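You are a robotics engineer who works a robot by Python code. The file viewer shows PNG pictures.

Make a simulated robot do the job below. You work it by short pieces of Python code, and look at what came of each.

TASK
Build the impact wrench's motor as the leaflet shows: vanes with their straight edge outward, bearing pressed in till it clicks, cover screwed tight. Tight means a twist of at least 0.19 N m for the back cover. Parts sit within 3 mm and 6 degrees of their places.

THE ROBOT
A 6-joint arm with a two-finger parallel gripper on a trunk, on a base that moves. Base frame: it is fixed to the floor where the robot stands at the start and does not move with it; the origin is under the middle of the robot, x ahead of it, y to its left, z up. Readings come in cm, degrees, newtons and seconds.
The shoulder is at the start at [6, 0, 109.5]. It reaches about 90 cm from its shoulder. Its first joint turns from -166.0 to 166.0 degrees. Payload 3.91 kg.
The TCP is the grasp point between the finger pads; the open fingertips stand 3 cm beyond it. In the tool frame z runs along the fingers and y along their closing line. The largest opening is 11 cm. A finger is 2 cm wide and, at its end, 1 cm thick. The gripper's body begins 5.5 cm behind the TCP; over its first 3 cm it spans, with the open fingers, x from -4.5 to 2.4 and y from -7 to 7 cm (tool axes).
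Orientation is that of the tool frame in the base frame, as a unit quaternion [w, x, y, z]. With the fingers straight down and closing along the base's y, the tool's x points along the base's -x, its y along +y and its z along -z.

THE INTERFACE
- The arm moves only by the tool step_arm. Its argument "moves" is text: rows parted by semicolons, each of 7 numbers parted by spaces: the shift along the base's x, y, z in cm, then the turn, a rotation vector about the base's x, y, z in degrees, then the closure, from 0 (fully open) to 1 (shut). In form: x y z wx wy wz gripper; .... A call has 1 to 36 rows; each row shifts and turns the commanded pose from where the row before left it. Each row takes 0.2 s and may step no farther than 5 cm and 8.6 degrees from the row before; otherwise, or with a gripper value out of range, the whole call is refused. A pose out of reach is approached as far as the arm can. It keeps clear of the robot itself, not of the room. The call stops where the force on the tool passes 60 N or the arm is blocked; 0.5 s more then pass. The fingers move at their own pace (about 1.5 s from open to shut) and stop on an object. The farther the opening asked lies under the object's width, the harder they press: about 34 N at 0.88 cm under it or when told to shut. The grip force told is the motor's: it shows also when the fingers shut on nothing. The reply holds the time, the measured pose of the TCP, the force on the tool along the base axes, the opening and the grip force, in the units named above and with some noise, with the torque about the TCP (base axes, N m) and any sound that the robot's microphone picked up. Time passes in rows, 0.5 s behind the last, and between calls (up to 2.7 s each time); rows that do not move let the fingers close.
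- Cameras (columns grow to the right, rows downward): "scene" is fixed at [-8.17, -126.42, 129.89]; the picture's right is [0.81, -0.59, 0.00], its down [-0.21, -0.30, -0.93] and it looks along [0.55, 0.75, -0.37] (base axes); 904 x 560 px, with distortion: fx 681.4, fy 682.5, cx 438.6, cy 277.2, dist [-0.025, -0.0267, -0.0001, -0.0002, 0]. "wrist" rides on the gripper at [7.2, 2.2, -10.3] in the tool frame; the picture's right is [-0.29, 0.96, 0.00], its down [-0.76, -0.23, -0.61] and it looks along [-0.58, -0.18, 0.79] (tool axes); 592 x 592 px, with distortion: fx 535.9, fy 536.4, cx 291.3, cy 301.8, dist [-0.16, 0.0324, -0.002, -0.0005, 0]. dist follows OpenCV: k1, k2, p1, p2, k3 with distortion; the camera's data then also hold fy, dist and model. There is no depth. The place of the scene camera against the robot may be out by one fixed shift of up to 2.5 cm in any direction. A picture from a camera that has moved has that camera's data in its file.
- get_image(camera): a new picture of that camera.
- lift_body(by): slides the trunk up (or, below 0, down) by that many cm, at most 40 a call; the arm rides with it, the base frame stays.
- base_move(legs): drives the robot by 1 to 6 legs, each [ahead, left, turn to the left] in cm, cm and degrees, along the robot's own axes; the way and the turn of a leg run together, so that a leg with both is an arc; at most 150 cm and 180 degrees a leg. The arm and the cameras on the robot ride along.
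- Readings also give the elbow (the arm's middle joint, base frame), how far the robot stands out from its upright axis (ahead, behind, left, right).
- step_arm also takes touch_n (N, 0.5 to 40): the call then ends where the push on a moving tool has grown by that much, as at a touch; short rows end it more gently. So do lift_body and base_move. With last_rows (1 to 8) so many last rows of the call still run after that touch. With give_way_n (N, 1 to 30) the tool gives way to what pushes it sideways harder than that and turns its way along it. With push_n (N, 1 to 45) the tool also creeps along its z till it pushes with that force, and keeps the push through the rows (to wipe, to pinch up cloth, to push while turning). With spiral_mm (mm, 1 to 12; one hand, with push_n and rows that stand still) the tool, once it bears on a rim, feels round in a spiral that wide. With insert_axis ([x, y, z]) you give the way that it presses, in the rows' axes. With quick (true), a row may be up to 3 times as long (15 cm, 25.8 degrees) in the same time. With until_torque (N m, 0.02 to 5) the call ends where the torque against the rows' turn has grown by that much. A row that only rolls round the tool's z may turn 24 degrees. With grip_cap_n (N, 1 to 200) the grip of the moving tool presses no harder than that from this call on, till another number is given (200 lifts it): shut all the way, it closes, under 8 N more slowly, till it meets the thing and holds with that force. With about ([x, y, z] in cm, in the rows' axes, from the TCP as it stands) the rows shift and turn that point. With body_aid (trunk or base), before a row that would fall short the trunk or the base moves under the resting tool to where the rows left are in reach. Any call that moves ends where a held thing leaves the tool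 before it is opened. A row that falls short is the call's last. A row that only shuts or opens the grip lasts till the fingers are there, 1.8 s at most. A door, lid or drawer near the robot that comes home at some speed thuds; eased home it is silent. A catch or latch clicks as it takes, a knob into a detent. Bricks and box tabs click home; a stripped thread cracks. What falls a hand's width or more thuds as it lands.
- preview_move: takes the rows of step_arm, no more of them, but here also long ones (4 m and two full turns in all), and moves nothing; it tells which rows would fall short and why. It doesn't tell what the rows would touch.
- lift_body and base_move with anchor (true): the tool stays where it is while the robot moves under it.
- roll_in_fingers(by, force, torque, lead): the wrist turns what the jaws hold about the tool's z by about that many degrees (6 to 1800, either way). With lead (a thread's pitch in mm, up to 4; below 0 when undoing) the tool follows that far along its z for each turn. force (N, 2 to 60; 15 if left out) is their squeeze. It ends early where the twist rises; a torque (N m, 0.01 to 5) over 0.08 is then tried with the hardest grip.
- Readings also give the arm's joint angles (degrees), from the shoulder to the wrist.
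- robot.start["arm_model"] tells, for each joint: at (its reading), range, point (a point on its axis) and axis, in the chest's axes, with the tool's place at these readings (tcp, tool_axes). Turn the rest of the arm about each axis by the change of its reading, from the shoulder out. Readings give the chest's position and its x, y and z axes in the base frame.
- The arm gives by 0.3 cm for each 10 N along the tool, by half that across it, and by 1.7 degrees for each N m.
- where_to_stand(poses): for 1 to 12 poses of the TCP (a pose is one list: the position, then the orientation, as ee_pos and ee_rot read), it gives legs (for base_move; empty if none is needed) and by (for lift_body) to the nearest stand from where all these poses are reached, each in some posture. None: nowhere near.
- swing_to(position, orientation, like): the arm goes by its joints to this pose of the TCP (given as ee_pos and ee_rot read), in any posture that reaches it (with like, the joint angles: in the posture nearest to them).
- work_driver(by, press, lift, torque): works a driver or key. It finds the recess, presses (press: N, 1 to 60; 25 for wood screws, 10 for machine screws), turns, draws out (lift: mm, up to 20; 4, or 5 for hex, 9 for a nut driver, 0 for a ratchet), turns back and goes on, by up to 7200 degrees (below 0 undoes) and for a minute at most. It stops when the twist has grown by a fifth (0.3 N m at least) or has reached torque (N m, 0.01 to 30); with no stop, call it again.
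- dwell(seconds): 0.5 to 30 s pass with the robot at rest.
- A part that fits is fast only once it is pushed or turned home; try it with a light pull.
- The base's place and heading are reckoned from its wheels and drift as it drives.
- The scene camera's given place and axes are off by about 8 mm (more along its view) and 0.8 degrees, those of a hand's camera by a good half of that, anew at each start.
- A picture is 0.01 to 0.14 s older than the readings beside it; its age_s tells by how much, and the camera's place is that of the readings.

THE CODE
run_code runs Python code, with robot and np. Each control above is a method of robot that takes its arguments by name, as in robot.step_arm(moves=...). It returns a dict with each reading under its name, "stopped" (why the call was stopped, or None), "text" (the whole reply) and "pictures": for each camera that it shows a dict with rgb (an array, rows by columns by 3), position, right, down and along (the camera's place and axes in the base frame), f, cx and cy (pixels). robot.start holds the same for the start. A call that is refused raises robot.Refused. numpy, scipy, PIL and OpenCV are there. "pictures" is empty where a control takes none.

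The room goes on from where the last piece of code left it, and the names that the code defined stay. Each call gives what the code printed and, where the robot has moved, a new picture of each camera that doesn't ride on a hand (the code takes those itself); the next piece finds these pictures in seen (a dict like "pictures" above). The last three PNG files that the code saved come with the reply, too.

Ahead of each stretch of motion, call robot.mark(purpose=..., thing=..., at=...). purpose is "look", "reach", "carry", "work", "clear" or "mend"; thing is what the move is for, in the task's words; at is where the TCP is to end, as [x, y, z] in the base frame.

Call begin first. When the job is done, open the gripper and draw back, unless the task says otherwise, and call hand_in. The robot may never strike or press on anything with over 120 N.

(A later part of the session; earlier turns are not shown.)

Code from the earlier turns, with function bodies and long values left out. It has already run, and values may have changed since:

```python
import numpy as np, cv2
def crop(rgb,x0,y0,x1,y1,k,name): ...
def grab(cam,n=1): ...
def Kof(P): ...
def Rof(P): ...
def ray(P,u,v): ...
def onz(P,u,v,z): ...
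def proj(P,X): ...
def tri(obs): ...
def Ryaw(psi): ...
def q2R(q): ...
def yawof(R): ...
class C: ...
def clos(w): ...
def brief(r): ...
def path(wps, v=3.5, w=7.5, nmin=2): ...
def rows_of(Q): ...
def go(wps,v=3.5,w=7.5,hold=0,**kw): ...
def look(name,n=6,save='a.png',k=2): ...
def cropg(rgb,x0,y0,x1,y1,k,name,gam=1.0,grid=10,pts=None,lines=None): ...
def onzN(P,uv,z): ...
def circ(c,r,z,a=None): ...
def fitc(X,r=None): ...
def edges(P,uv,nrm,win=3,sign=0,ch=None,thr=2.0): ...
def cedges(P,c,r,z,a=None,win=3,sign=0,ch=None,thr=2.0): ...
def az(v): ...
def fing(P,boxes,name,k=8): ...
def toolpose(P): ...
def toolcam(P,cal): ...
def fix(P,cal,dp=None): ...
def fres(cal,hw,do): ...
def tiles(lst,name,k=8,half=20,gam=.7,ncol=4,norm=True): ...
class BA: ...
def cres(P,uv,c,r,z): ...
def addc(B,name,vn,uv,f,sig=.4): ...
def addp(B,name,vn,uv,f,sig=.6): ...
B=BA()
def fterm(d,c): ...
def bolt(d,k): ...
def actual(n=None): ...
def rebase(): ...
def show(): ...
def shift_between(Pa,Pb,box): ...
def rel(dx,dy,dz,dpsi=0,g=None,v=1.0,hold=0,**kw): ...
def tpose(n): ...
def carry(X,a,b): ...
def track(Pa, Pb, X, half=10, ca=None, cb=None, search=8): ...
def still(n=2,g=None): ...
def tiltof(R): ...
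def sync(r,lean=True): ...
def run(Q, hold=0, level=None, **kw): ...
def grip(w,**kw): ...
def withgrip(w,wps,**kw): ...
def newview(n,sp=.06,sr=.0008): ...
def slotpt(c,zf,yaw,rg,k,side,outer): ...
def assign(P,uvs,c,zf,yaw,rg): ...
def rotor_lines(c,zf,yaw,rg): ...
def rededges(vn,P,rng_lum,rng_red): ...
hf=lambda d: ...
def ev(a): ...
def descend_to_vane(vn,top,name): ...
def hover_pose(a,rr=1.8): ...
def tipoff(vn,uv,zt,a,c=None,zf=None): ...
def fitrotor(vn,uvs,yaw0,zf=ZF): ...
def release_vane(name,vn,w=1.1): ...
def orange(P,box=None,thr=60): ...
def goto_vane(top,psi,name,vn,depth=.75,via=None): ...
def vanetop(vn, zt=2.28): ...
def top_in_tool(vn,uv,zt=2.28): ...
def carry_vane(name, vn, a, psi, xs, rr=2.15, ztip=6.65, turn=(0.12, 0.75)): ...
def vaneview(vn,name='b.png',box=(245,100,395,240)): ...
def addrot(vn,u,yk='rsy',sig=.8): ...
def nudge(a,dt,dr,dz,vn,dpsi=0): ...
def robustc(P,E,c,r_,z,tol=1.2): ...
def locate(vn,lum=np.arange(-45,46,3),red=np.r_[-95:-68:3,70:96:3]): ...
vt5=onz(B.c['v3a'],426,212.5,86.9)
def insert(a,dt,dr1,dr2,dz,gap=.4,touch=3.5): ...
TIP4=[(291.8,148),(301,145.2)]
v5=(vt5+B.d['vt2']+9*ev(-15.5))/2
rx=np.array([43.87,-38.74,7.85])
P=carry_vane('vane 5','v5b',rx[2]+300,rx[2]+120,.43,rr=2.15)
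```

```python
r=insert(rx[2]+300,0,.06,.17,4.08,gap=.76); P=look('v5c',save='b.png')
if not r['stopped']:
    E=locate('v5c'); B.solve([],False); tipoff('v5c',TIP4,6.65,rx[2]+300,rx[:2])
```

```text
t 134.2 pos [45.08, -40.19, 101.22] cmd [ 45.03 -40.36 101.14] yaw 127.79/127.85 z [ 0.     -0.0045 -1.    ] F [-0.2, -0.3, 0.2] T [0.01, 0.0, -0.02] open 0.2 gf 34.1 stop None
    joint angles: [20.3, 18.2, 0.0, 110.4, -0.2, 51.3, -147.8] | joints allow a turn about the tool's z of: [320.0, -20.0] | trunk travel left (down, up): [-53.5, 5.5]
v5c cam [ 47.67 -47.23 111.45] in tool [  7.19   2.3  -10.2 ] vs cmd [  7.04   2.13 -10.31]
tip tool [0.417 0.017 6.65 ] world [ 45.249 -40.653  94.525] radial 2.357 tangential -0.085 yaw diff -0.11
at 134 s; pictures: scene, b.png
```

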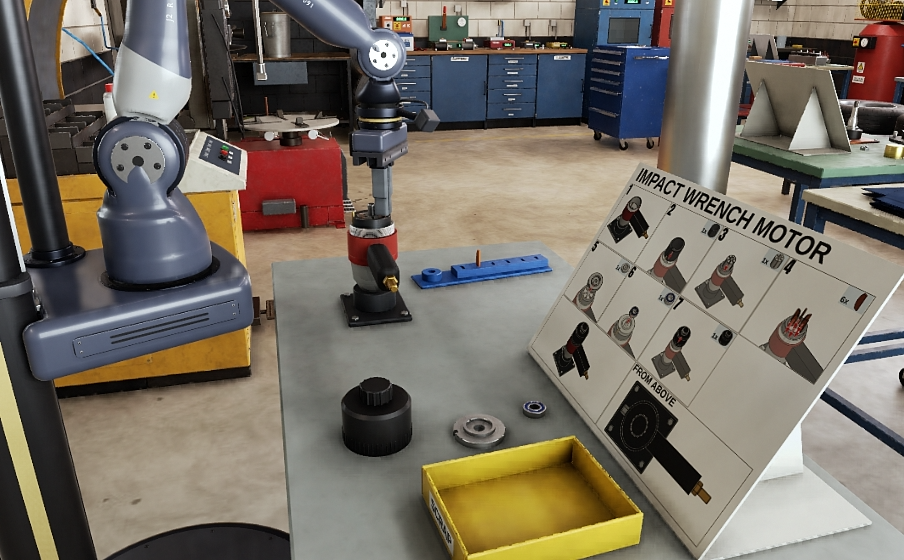

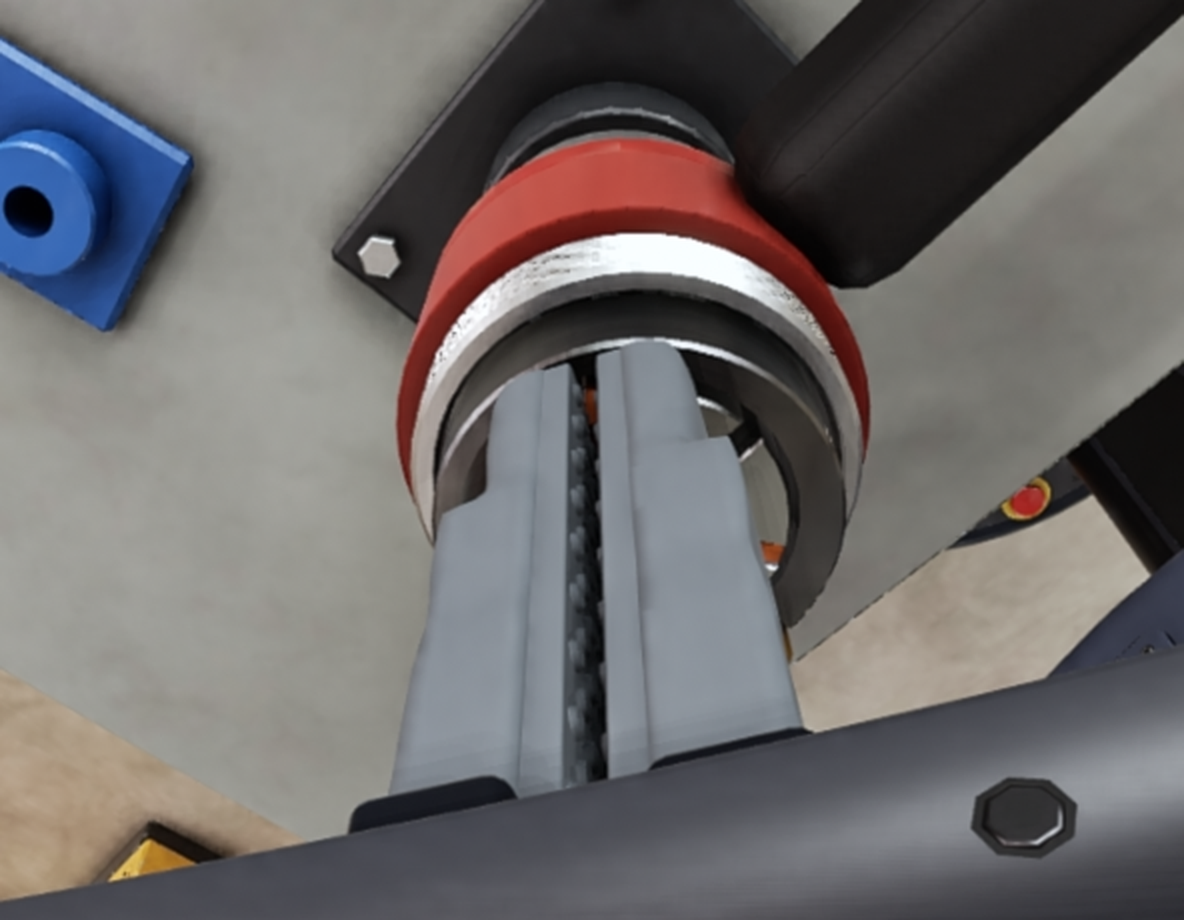

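```python
a=rx[2]+300; dl=ev(a)*(-.1)+ev(a+90)*.03
rel(dl[0],dl[1],0,v=.3)
P=release_vane('vane 5','v5d',w=1.0); vaneview('v5d',box=(225,100,385,260))
```

```text
t 135.1 pos [45.13, -40.0, 101.23] cmd [ 44.99 -40.27 101.14] yaw 127.79/127.85 z [ 0.     -0.0045 -1.    ] F [-1.1, -0.4, 0.6] T [-0.02, 0.0, 0.0] open 0.2 gf 34.3 stop None
    joint angles: [20.0, 18.0, 0.0, 110.4, -0.4, 51.5, -147.4] | joints allow a turn about the tool's z of: [320.0, -20.0] | trunk travel left (down, up): [-53.5, 5.5]
t 136.6 pos [45.07, -40.1, 105.08] cmd [ 44.99 -40.27 105.  ] yaw 127.79/127.85 z [ 0.001  -0.0071 -1.    ] F [0.4, -0.1, -0.5] T [-0.01, 0.01, -0.01] open 2.0 gf 0.0 stop None
    joint angles: [20.1, 13.6, 0.0, 107.6, -0.4, 58.7, -147.5] | joints allow a turn about the tool's z of: [320.0, -20.0] | trunk travel left (down, up): [-53.5, 5.5]
v5d cam [ 47.64 -47.15 115.37] in tool [  7.21   2.33 -10.24] vs cmd [  7.06   2.13 -10.37]
49 tcp [ 44.972 -40.137 105.009] off [-0.02   0.128  0.009] [ 3.0e-04 -6.2e-03 -1.0e+00] 127.74
at 137 s; pictures: scene, a.png, b.png, c.png
```

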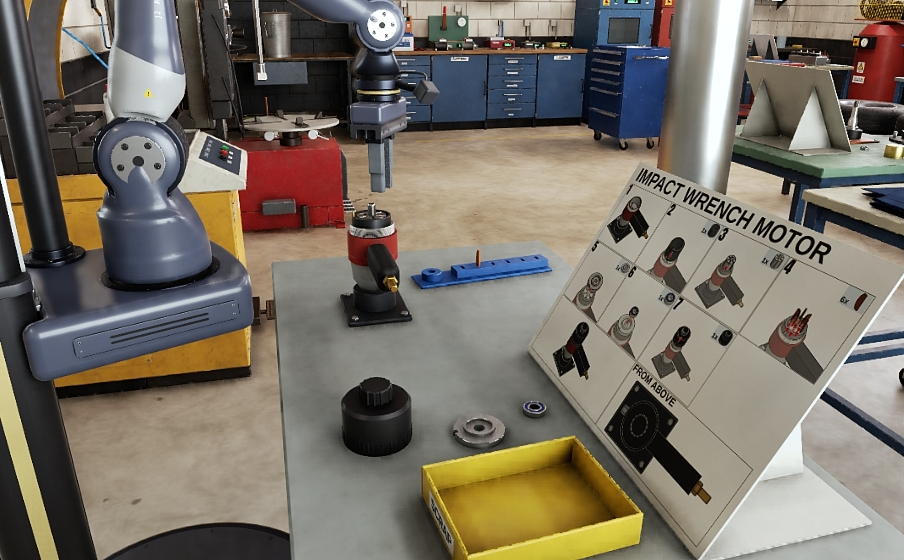

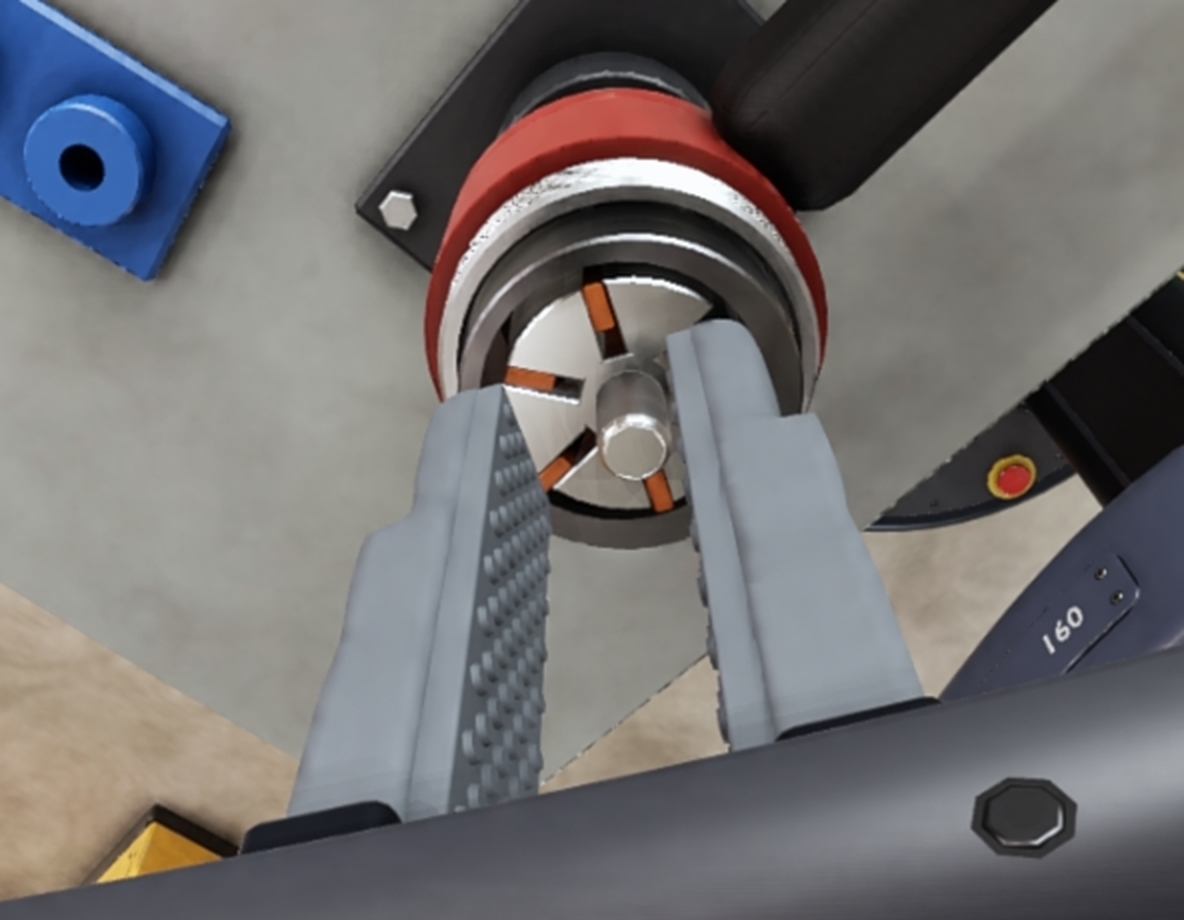

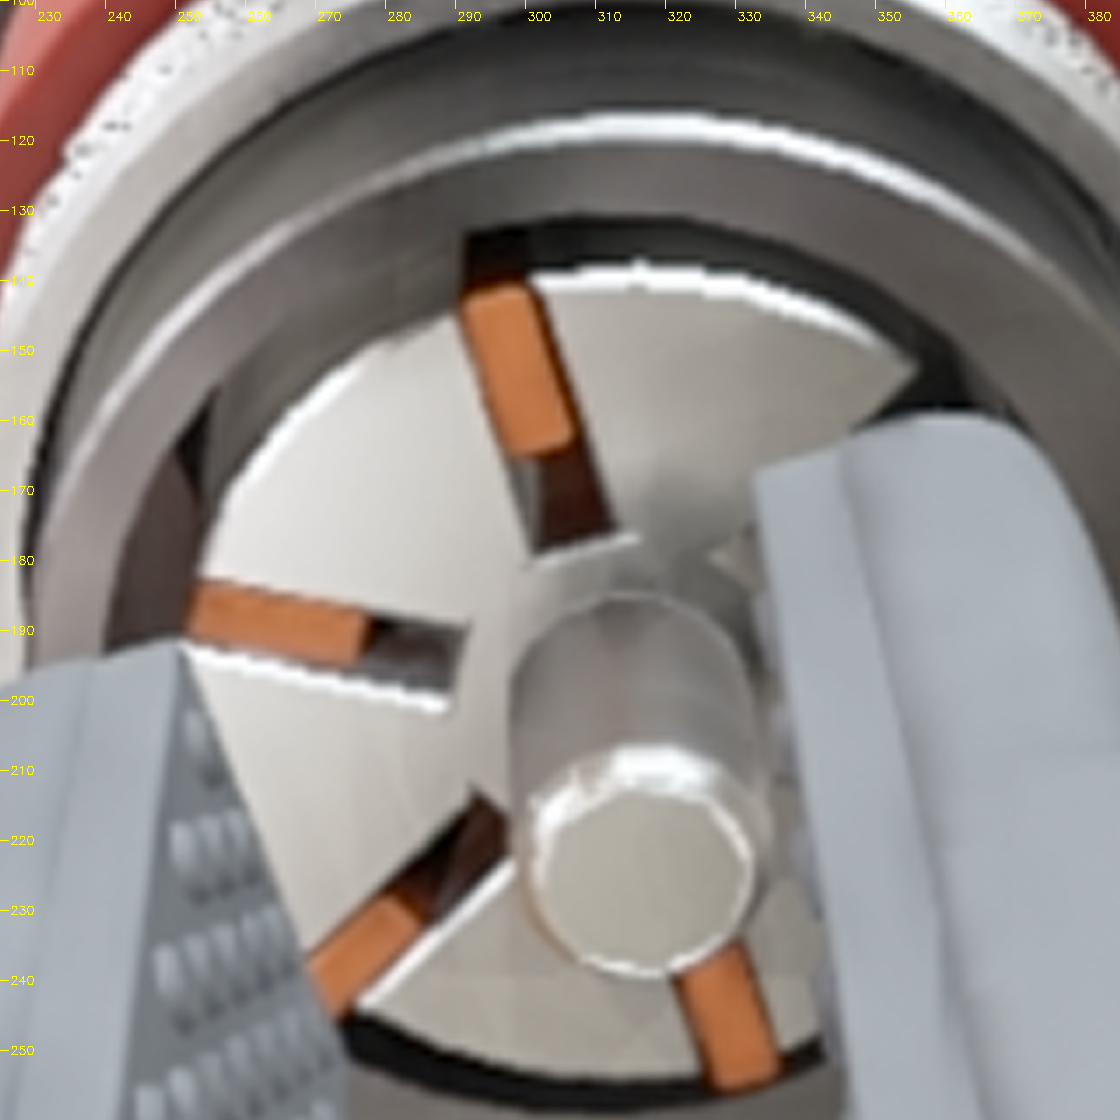

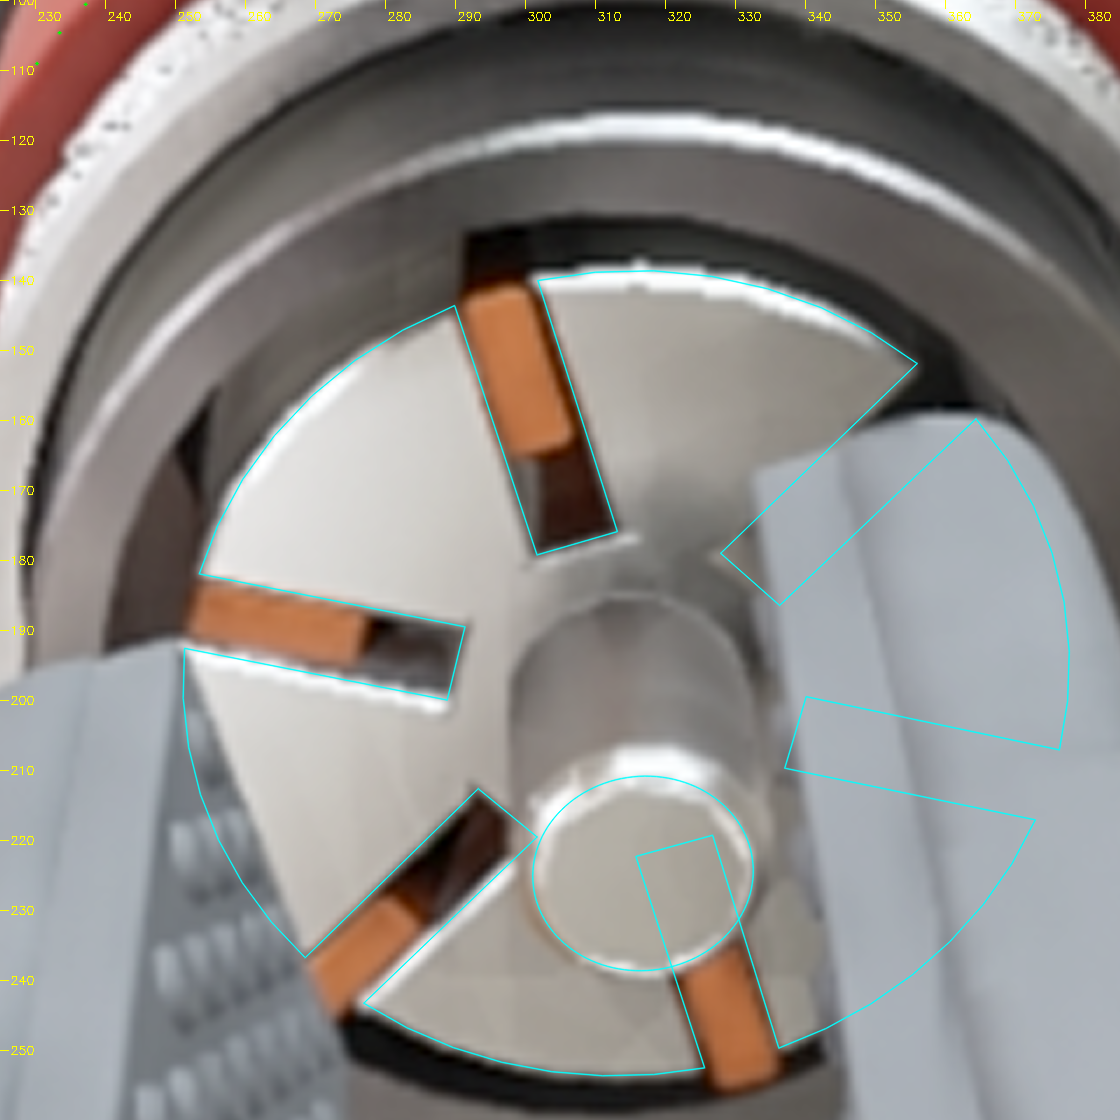

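```python
OFFR=np.array([-.1,.13,0])
P=goto_vane(B.d['vt2'],74.4,'vane 6','v6a')
cropg(P['rgb'],260,150,340,260,9,'c.png',.8,5)
```

```text
t 139.7 pos [67.14, -36.93, 91.08] cmd [ 67.06 -37.09  91.  ] yaw 74.47/74.40 z [-0.0048 -0.0036 -1.    ] F [-0.2, -1.3, 1.2] T [0.0, -0.02, 0.0] open 2.0 gf 0.0 stop None
    joint angles: [8.8, 54.1, 0.0, 70.6, -0.3, 55.4, -83.0] | joints allow a turn about the tool's z of: [250.0, -90.0] | trunk travel left (down, up): [-53.5, 5.5]
t 141.2 pos [67.23, -36.86, 89.22] cmd [ 67.06 -37.09  89.15] yaw 74.47/74.40 z [-0.0048 -0.0036 -1.    ] F [-0.1, -0.2, 0.1] T [-0.01, 0.02, 0.01] open 2.0 gf 0.0 stop None
    joint angles: [8.7, 56.0, 0.0, 70.8, -0.3, 53.3, -82.9] | joints allow a turn about the tool's z of: [250.0, -90.0] | trunk travel left (down, up): [-53.5, 5.5]
v6a cam [ 63.1  -43.11  99.49] in tool [  7.18   2.34 -10.23] vs cmd [  6.86   2.19 -10.34]
at 141 s; pictures: scene, a.png, c.png
```

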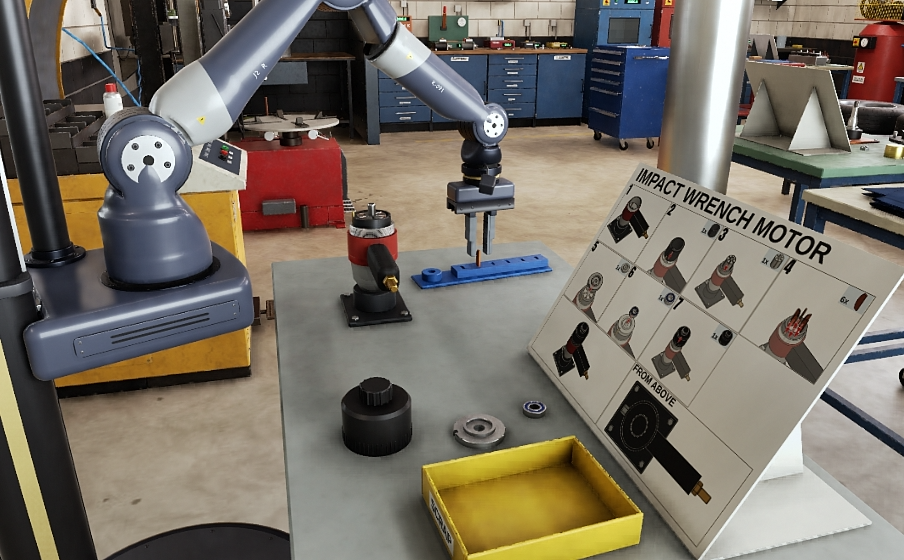

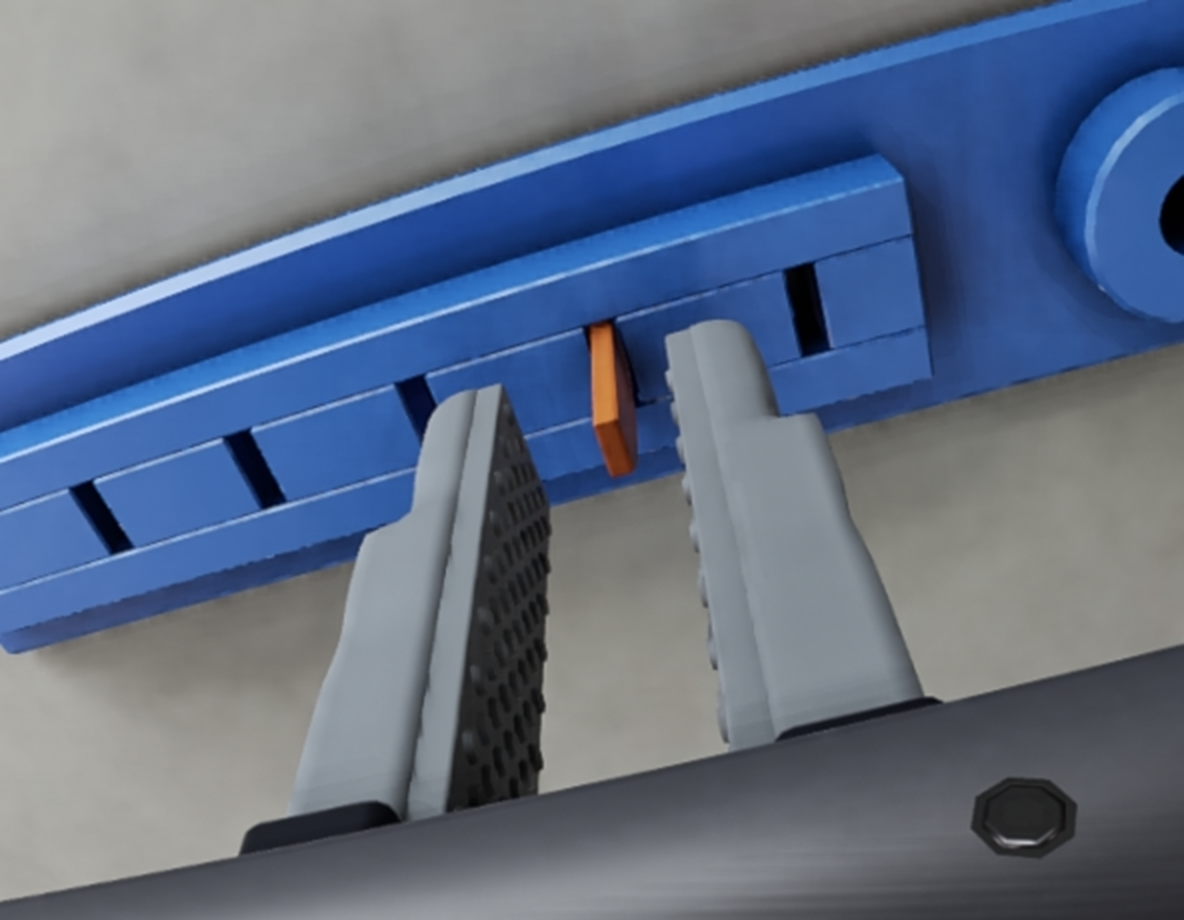

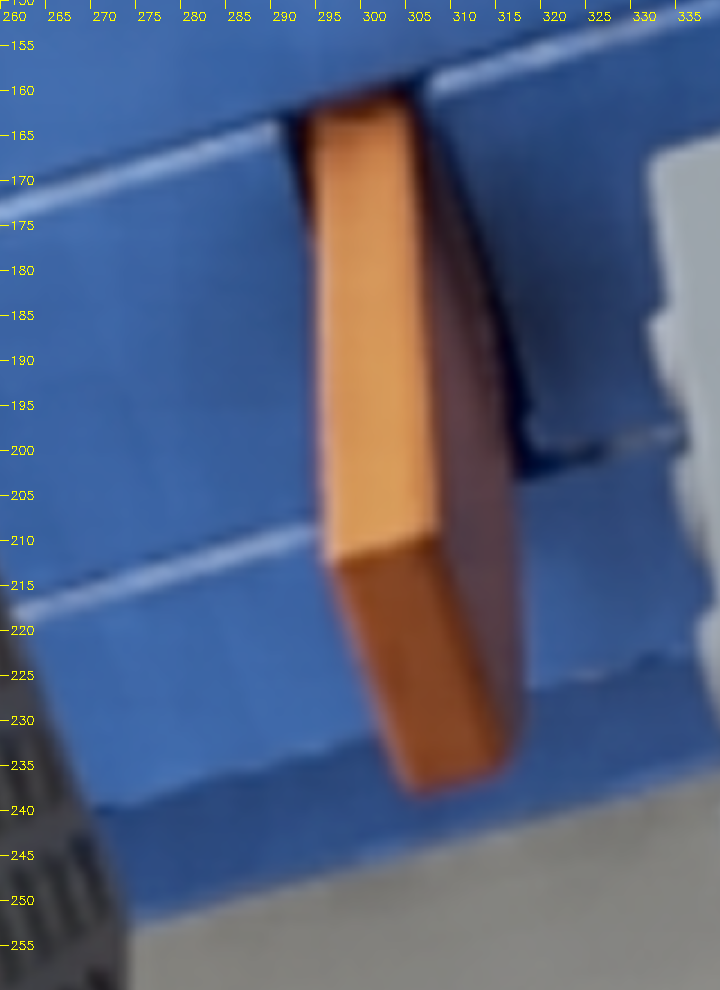

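```python
t=top_in_tool('v6a',(306.5,224))
OFFH=np.array([-.02,.17,-.05])
P=carry_vane('vane 6','v6b',rx[2]+240,rx[2]+60,.43,rr=2.15)
vaneview('v6b')
tipoff('v6b',TIP4,6.65,rx[2]+240,rx[:2])
```

```text
vane top in tool [0.018 0.109 2.28 ]
t 142.0 pos [67.2, -36.86, 89.25] cmd [ 67.06 -37.09  89.15] yaw 74.47/74.40 z [-0.0048 -0.0036 -1.    ] F [-0.7, 0.3, 0.4] T [-0.03, 0.03, 0.01] open 0.22 gf 33.7 stop None
    mean force: [-0.18, 0.04, -0.24] | joint angles: [8.7, 56.0, 0.0, 70.9, -0.3, 53.4, -82.9] | joints allow a turn about the tool's z of: [250.0, -90.0] | trunk travel left (down, up): [-53.5, 5.5]
t 143.4 pos [67.18, -36.9, 91.44] cmd [ 67.06 -37.09  91.35] yaw 74.47/74.40 z [-0.0048 -0.0036 -1.    ] F [0.2, 0.4, 0.6] T [0.03, 0.02, -0.01] open 0.22 gf 34.1 stop None
    joint angles: [8.7, 53.7, 0.0, 70.7, -0.3, 55.8, -82.9] | joints allow a turn about the tool's z of: [250.0, -90.0] | trunk travel left (down, up): [-53.5, 5.5]
t 146.9 pos [43.44, -40.2, 105.34] cmd [ 43.24 -40.5  105.22] yaw 67.83/67.85 z [-2.8e-03  5.0e-04 -1.0e+00] F [-0.5, 0.3, 0.4] T [-0.01, 0.03, 0.02] open 0.22 gf 34.3 stop None
    joint angles: [21.8, 11.3, 0.0, 109.8, 0.0, 59.1, -89.6] | joints allow a turn about the tool's z of: [260.0, -80.0] | trunk travel left (down, up): [-53.5, 5.5]
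v6b cam [ 38.41 -46.27 115.53] in tool [  7.53   2.4  -10.18] vs cmd [  7.16   2.3  -10.31]
49 tcp [ 43.175 -40.424 105.239] off [-0.067  0.079  0.019] [-3.9e-03  1.0e-04 -1.0e+00] 67.8
tip tool [0.417 0.016 6.65 ] world [ 42.977 -40.803  98.59 ] radial 2.248 tangential -0.050 yaw diff -0.05
at 147 s; pictures: scene, a.png, b.png, c.png
```

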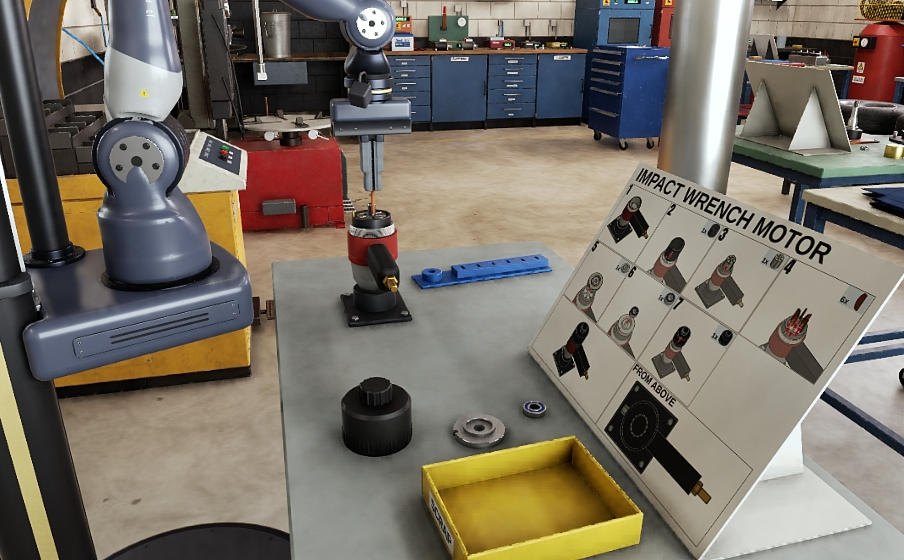

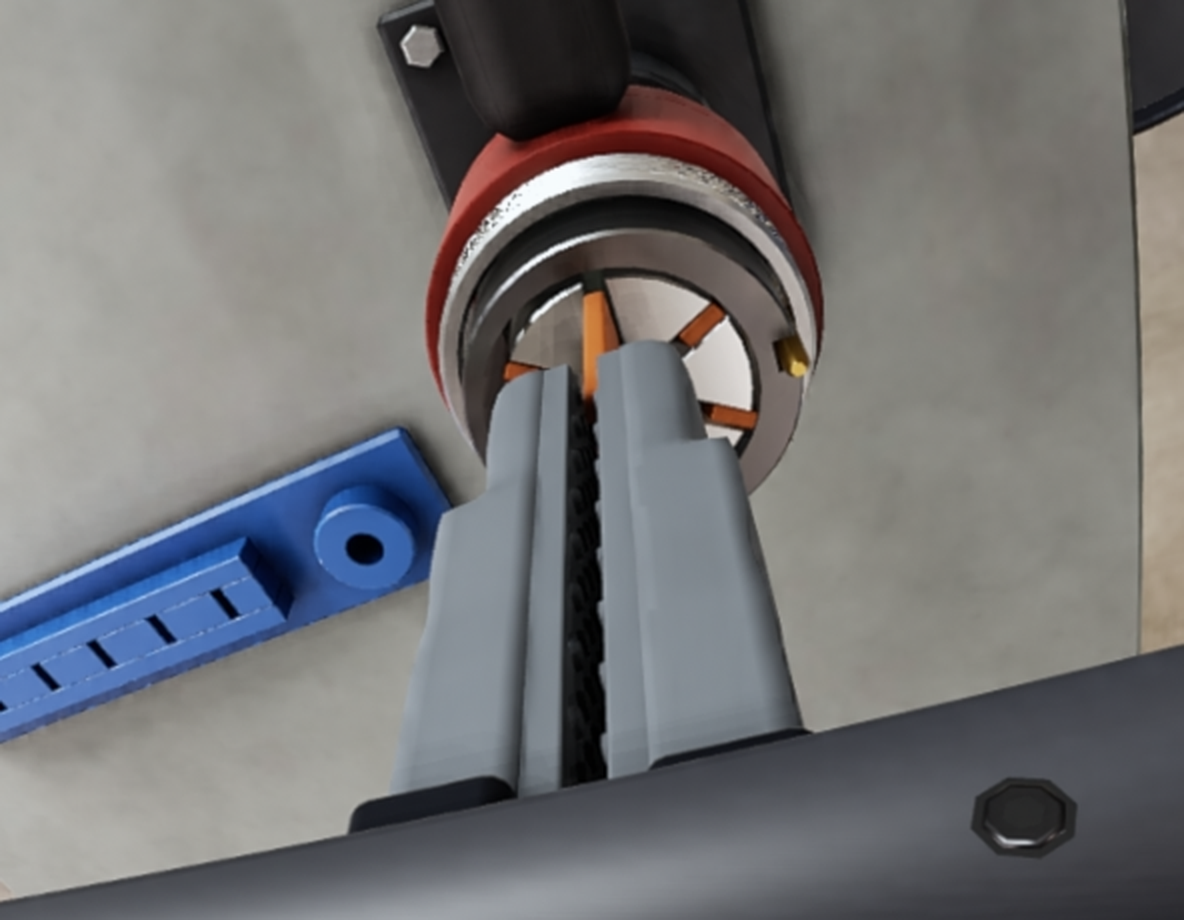

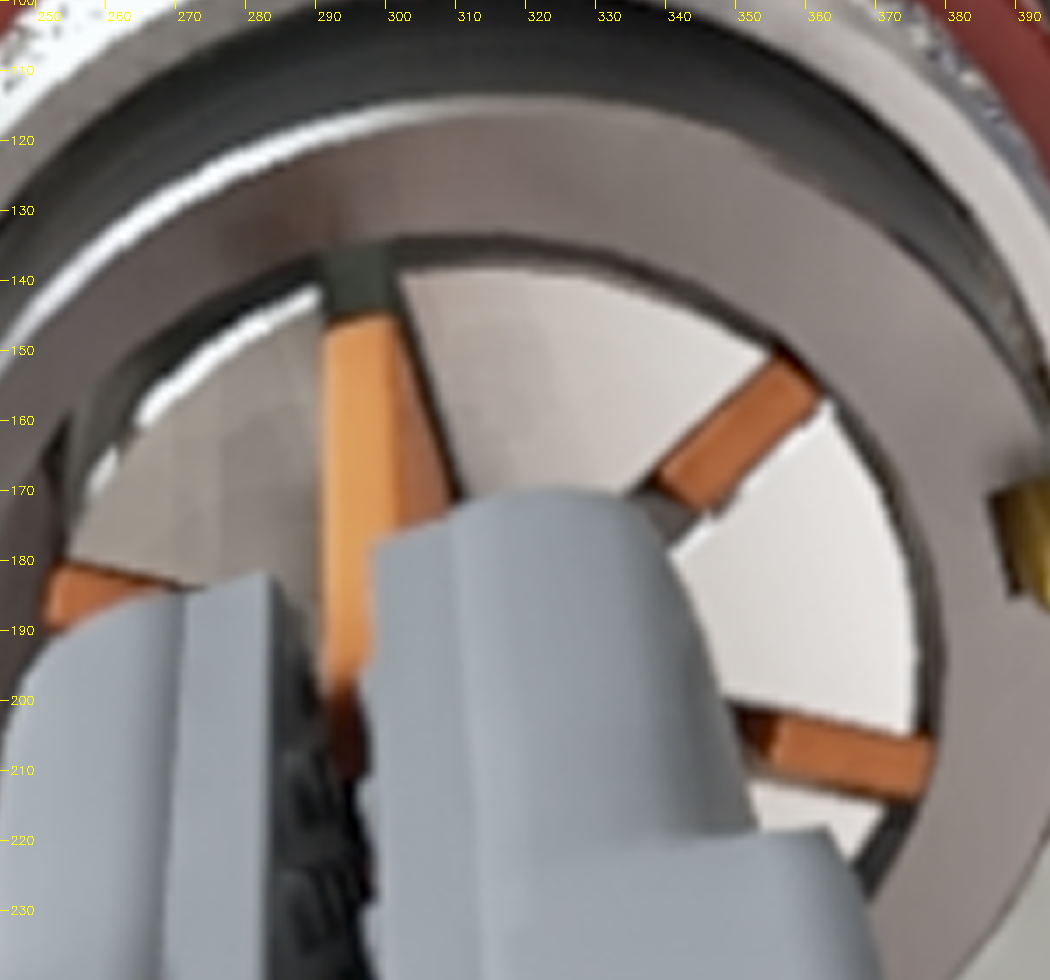

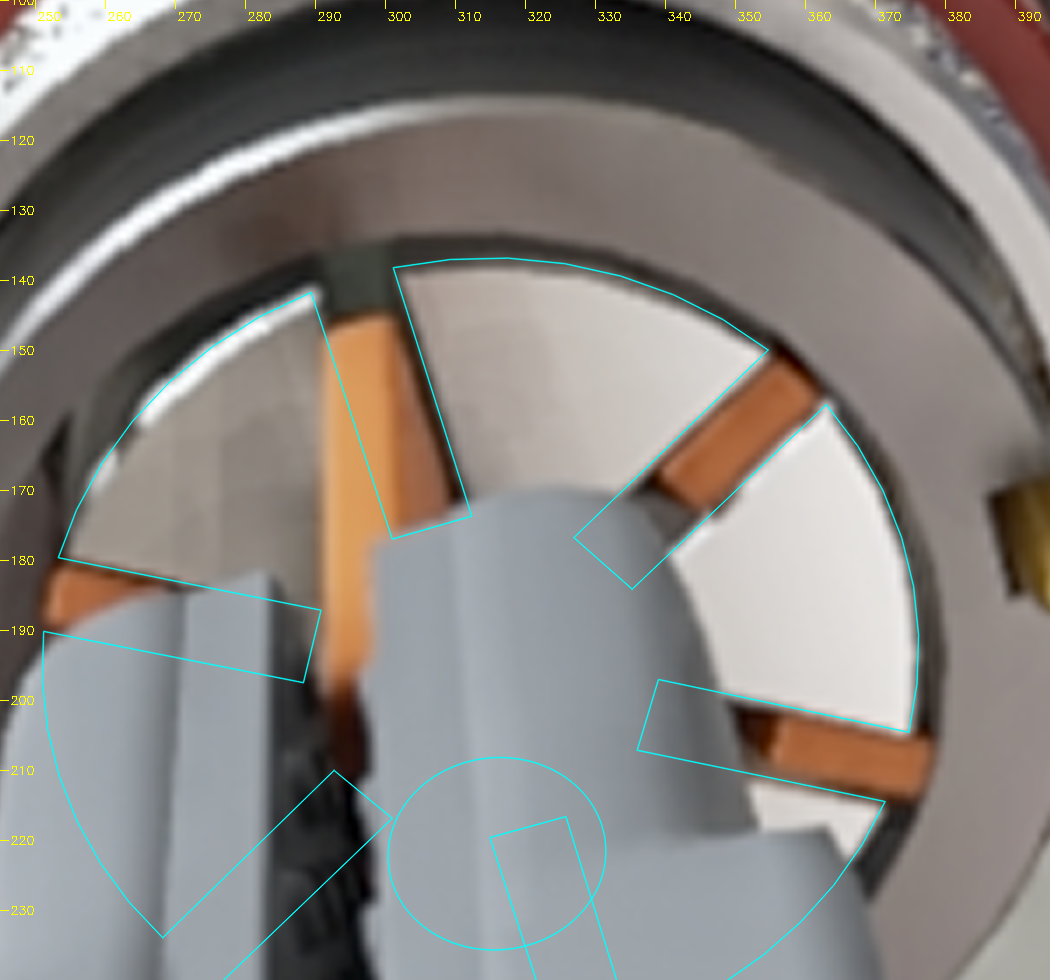

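```python
TIP6=[(291,147.3),(300.5,144.3)]
tipoff('v6b',TIP6,6.65,rx[2]+240,rx[:2])
r=insert(rx[2]+240,.06,-.09,-.06,4.1,gap=.82); P=look('v6c',save='b.png')
if not r['stopped']:
    E=locate('v6c'); B.solve([],False); tipoff('v6c',TIP6,6.65,rx[2]+240,rx[:2])
```

```text
tip tool [4.48e-01 4.00e-03 6.65e+00] world [ 42.976 -40.836  98.59 ] radial 2.279 tangential -0.038 yaw diff -0.05
t 150.2 pos [43.35, -40.35, 101.29] cmd [ 43.32 -40.47 101.12] yaw 67.98/67.85 z [-0.005   0.0039 -1.    ] F [-1.6, 0.4, 0.7] T [0.02, 0.04, 0.01] open 0.22 gf 34.2 stop None
    joint angles: [21.6, 16.5, 0.0, 112.7, 0.0, 51.3, -89.4] | joints allow a turn about the tool's z of: [260.0, -80.0] | trunk travel left (down, up): [-53.5, 5.5]
v6c cam [ 38.61 -46.2  111.48] in tool [  7.18   2.26 -10.19] vs cmd [  7.08   2.2  -10.36]
tip tool [4.49e-01 5.00e-03 6.65e+00] world [ 43.082 -40.766  94.504] radial 2.173 tangential 0.034 yaw diff -0.00
at 150 s; pictures: scene, b.png
```

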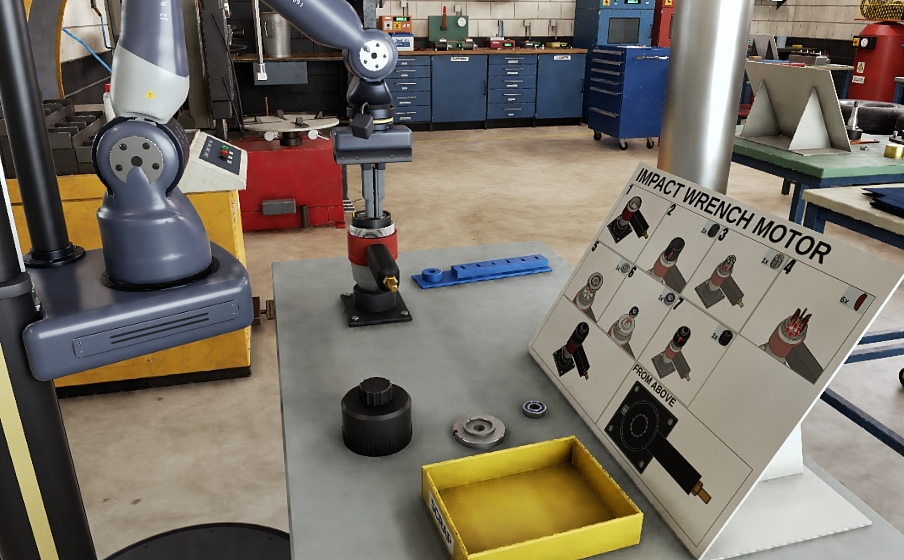

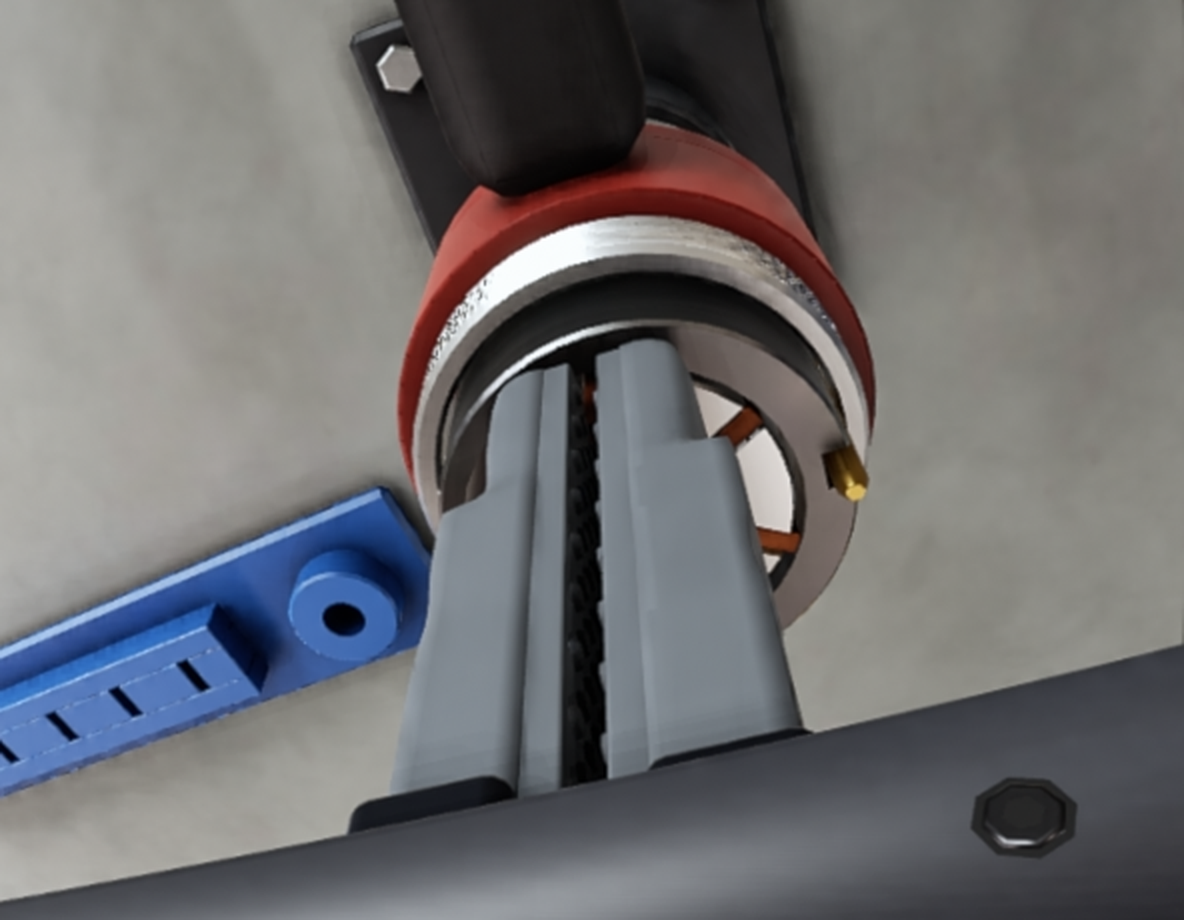

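```python
x,y,z=C.p; robot.mark(purpose='clear',thing='vane 6',at=[round(x,2),round(y,2),104.5])
Q=withgrip(1.0,[(x,y,104.5,C.psi,clos(1.0))],v=1.3); Q[-2:,4]=clos(6.5); r=run(Q); P=look('v6d'); vaneview('v6d',box=(225,100,400,275))
```

```text
t 151.9 pos [43.43, -40.33, 104.76] cmd [ 43.32 -40.47 104.5 ] yaw 67.83/67.85 z [-0.0022 -0.0039 -1.    ] F [0.2, 0.3, 0.4] T [0.03, 0.0, -0.01] open 6.56 gf 0.3 stop None
    joint angles: [21.6, 12.2, 0.0, 110.3, -0.2, 57.6, -89.3] | joints allow a turn about the tool's z of: [260.0, -80.0] | trunk travel left (down, up): [-53.5, 5.5]
v6d cam [ 38.62 -46.26 114.86] in tool [  7.35   2.22 -10.07] vs cmd [  7.13   2.17 -10.36]
41 tcp [ 43.361 -40.418 104.489] off [ 0.042  0.052 -0.011] [-2.e-03 -8.e-04 -1.e+00] 67.91
at 152 s; pictures: scene, a.png, b.png, c.png
```

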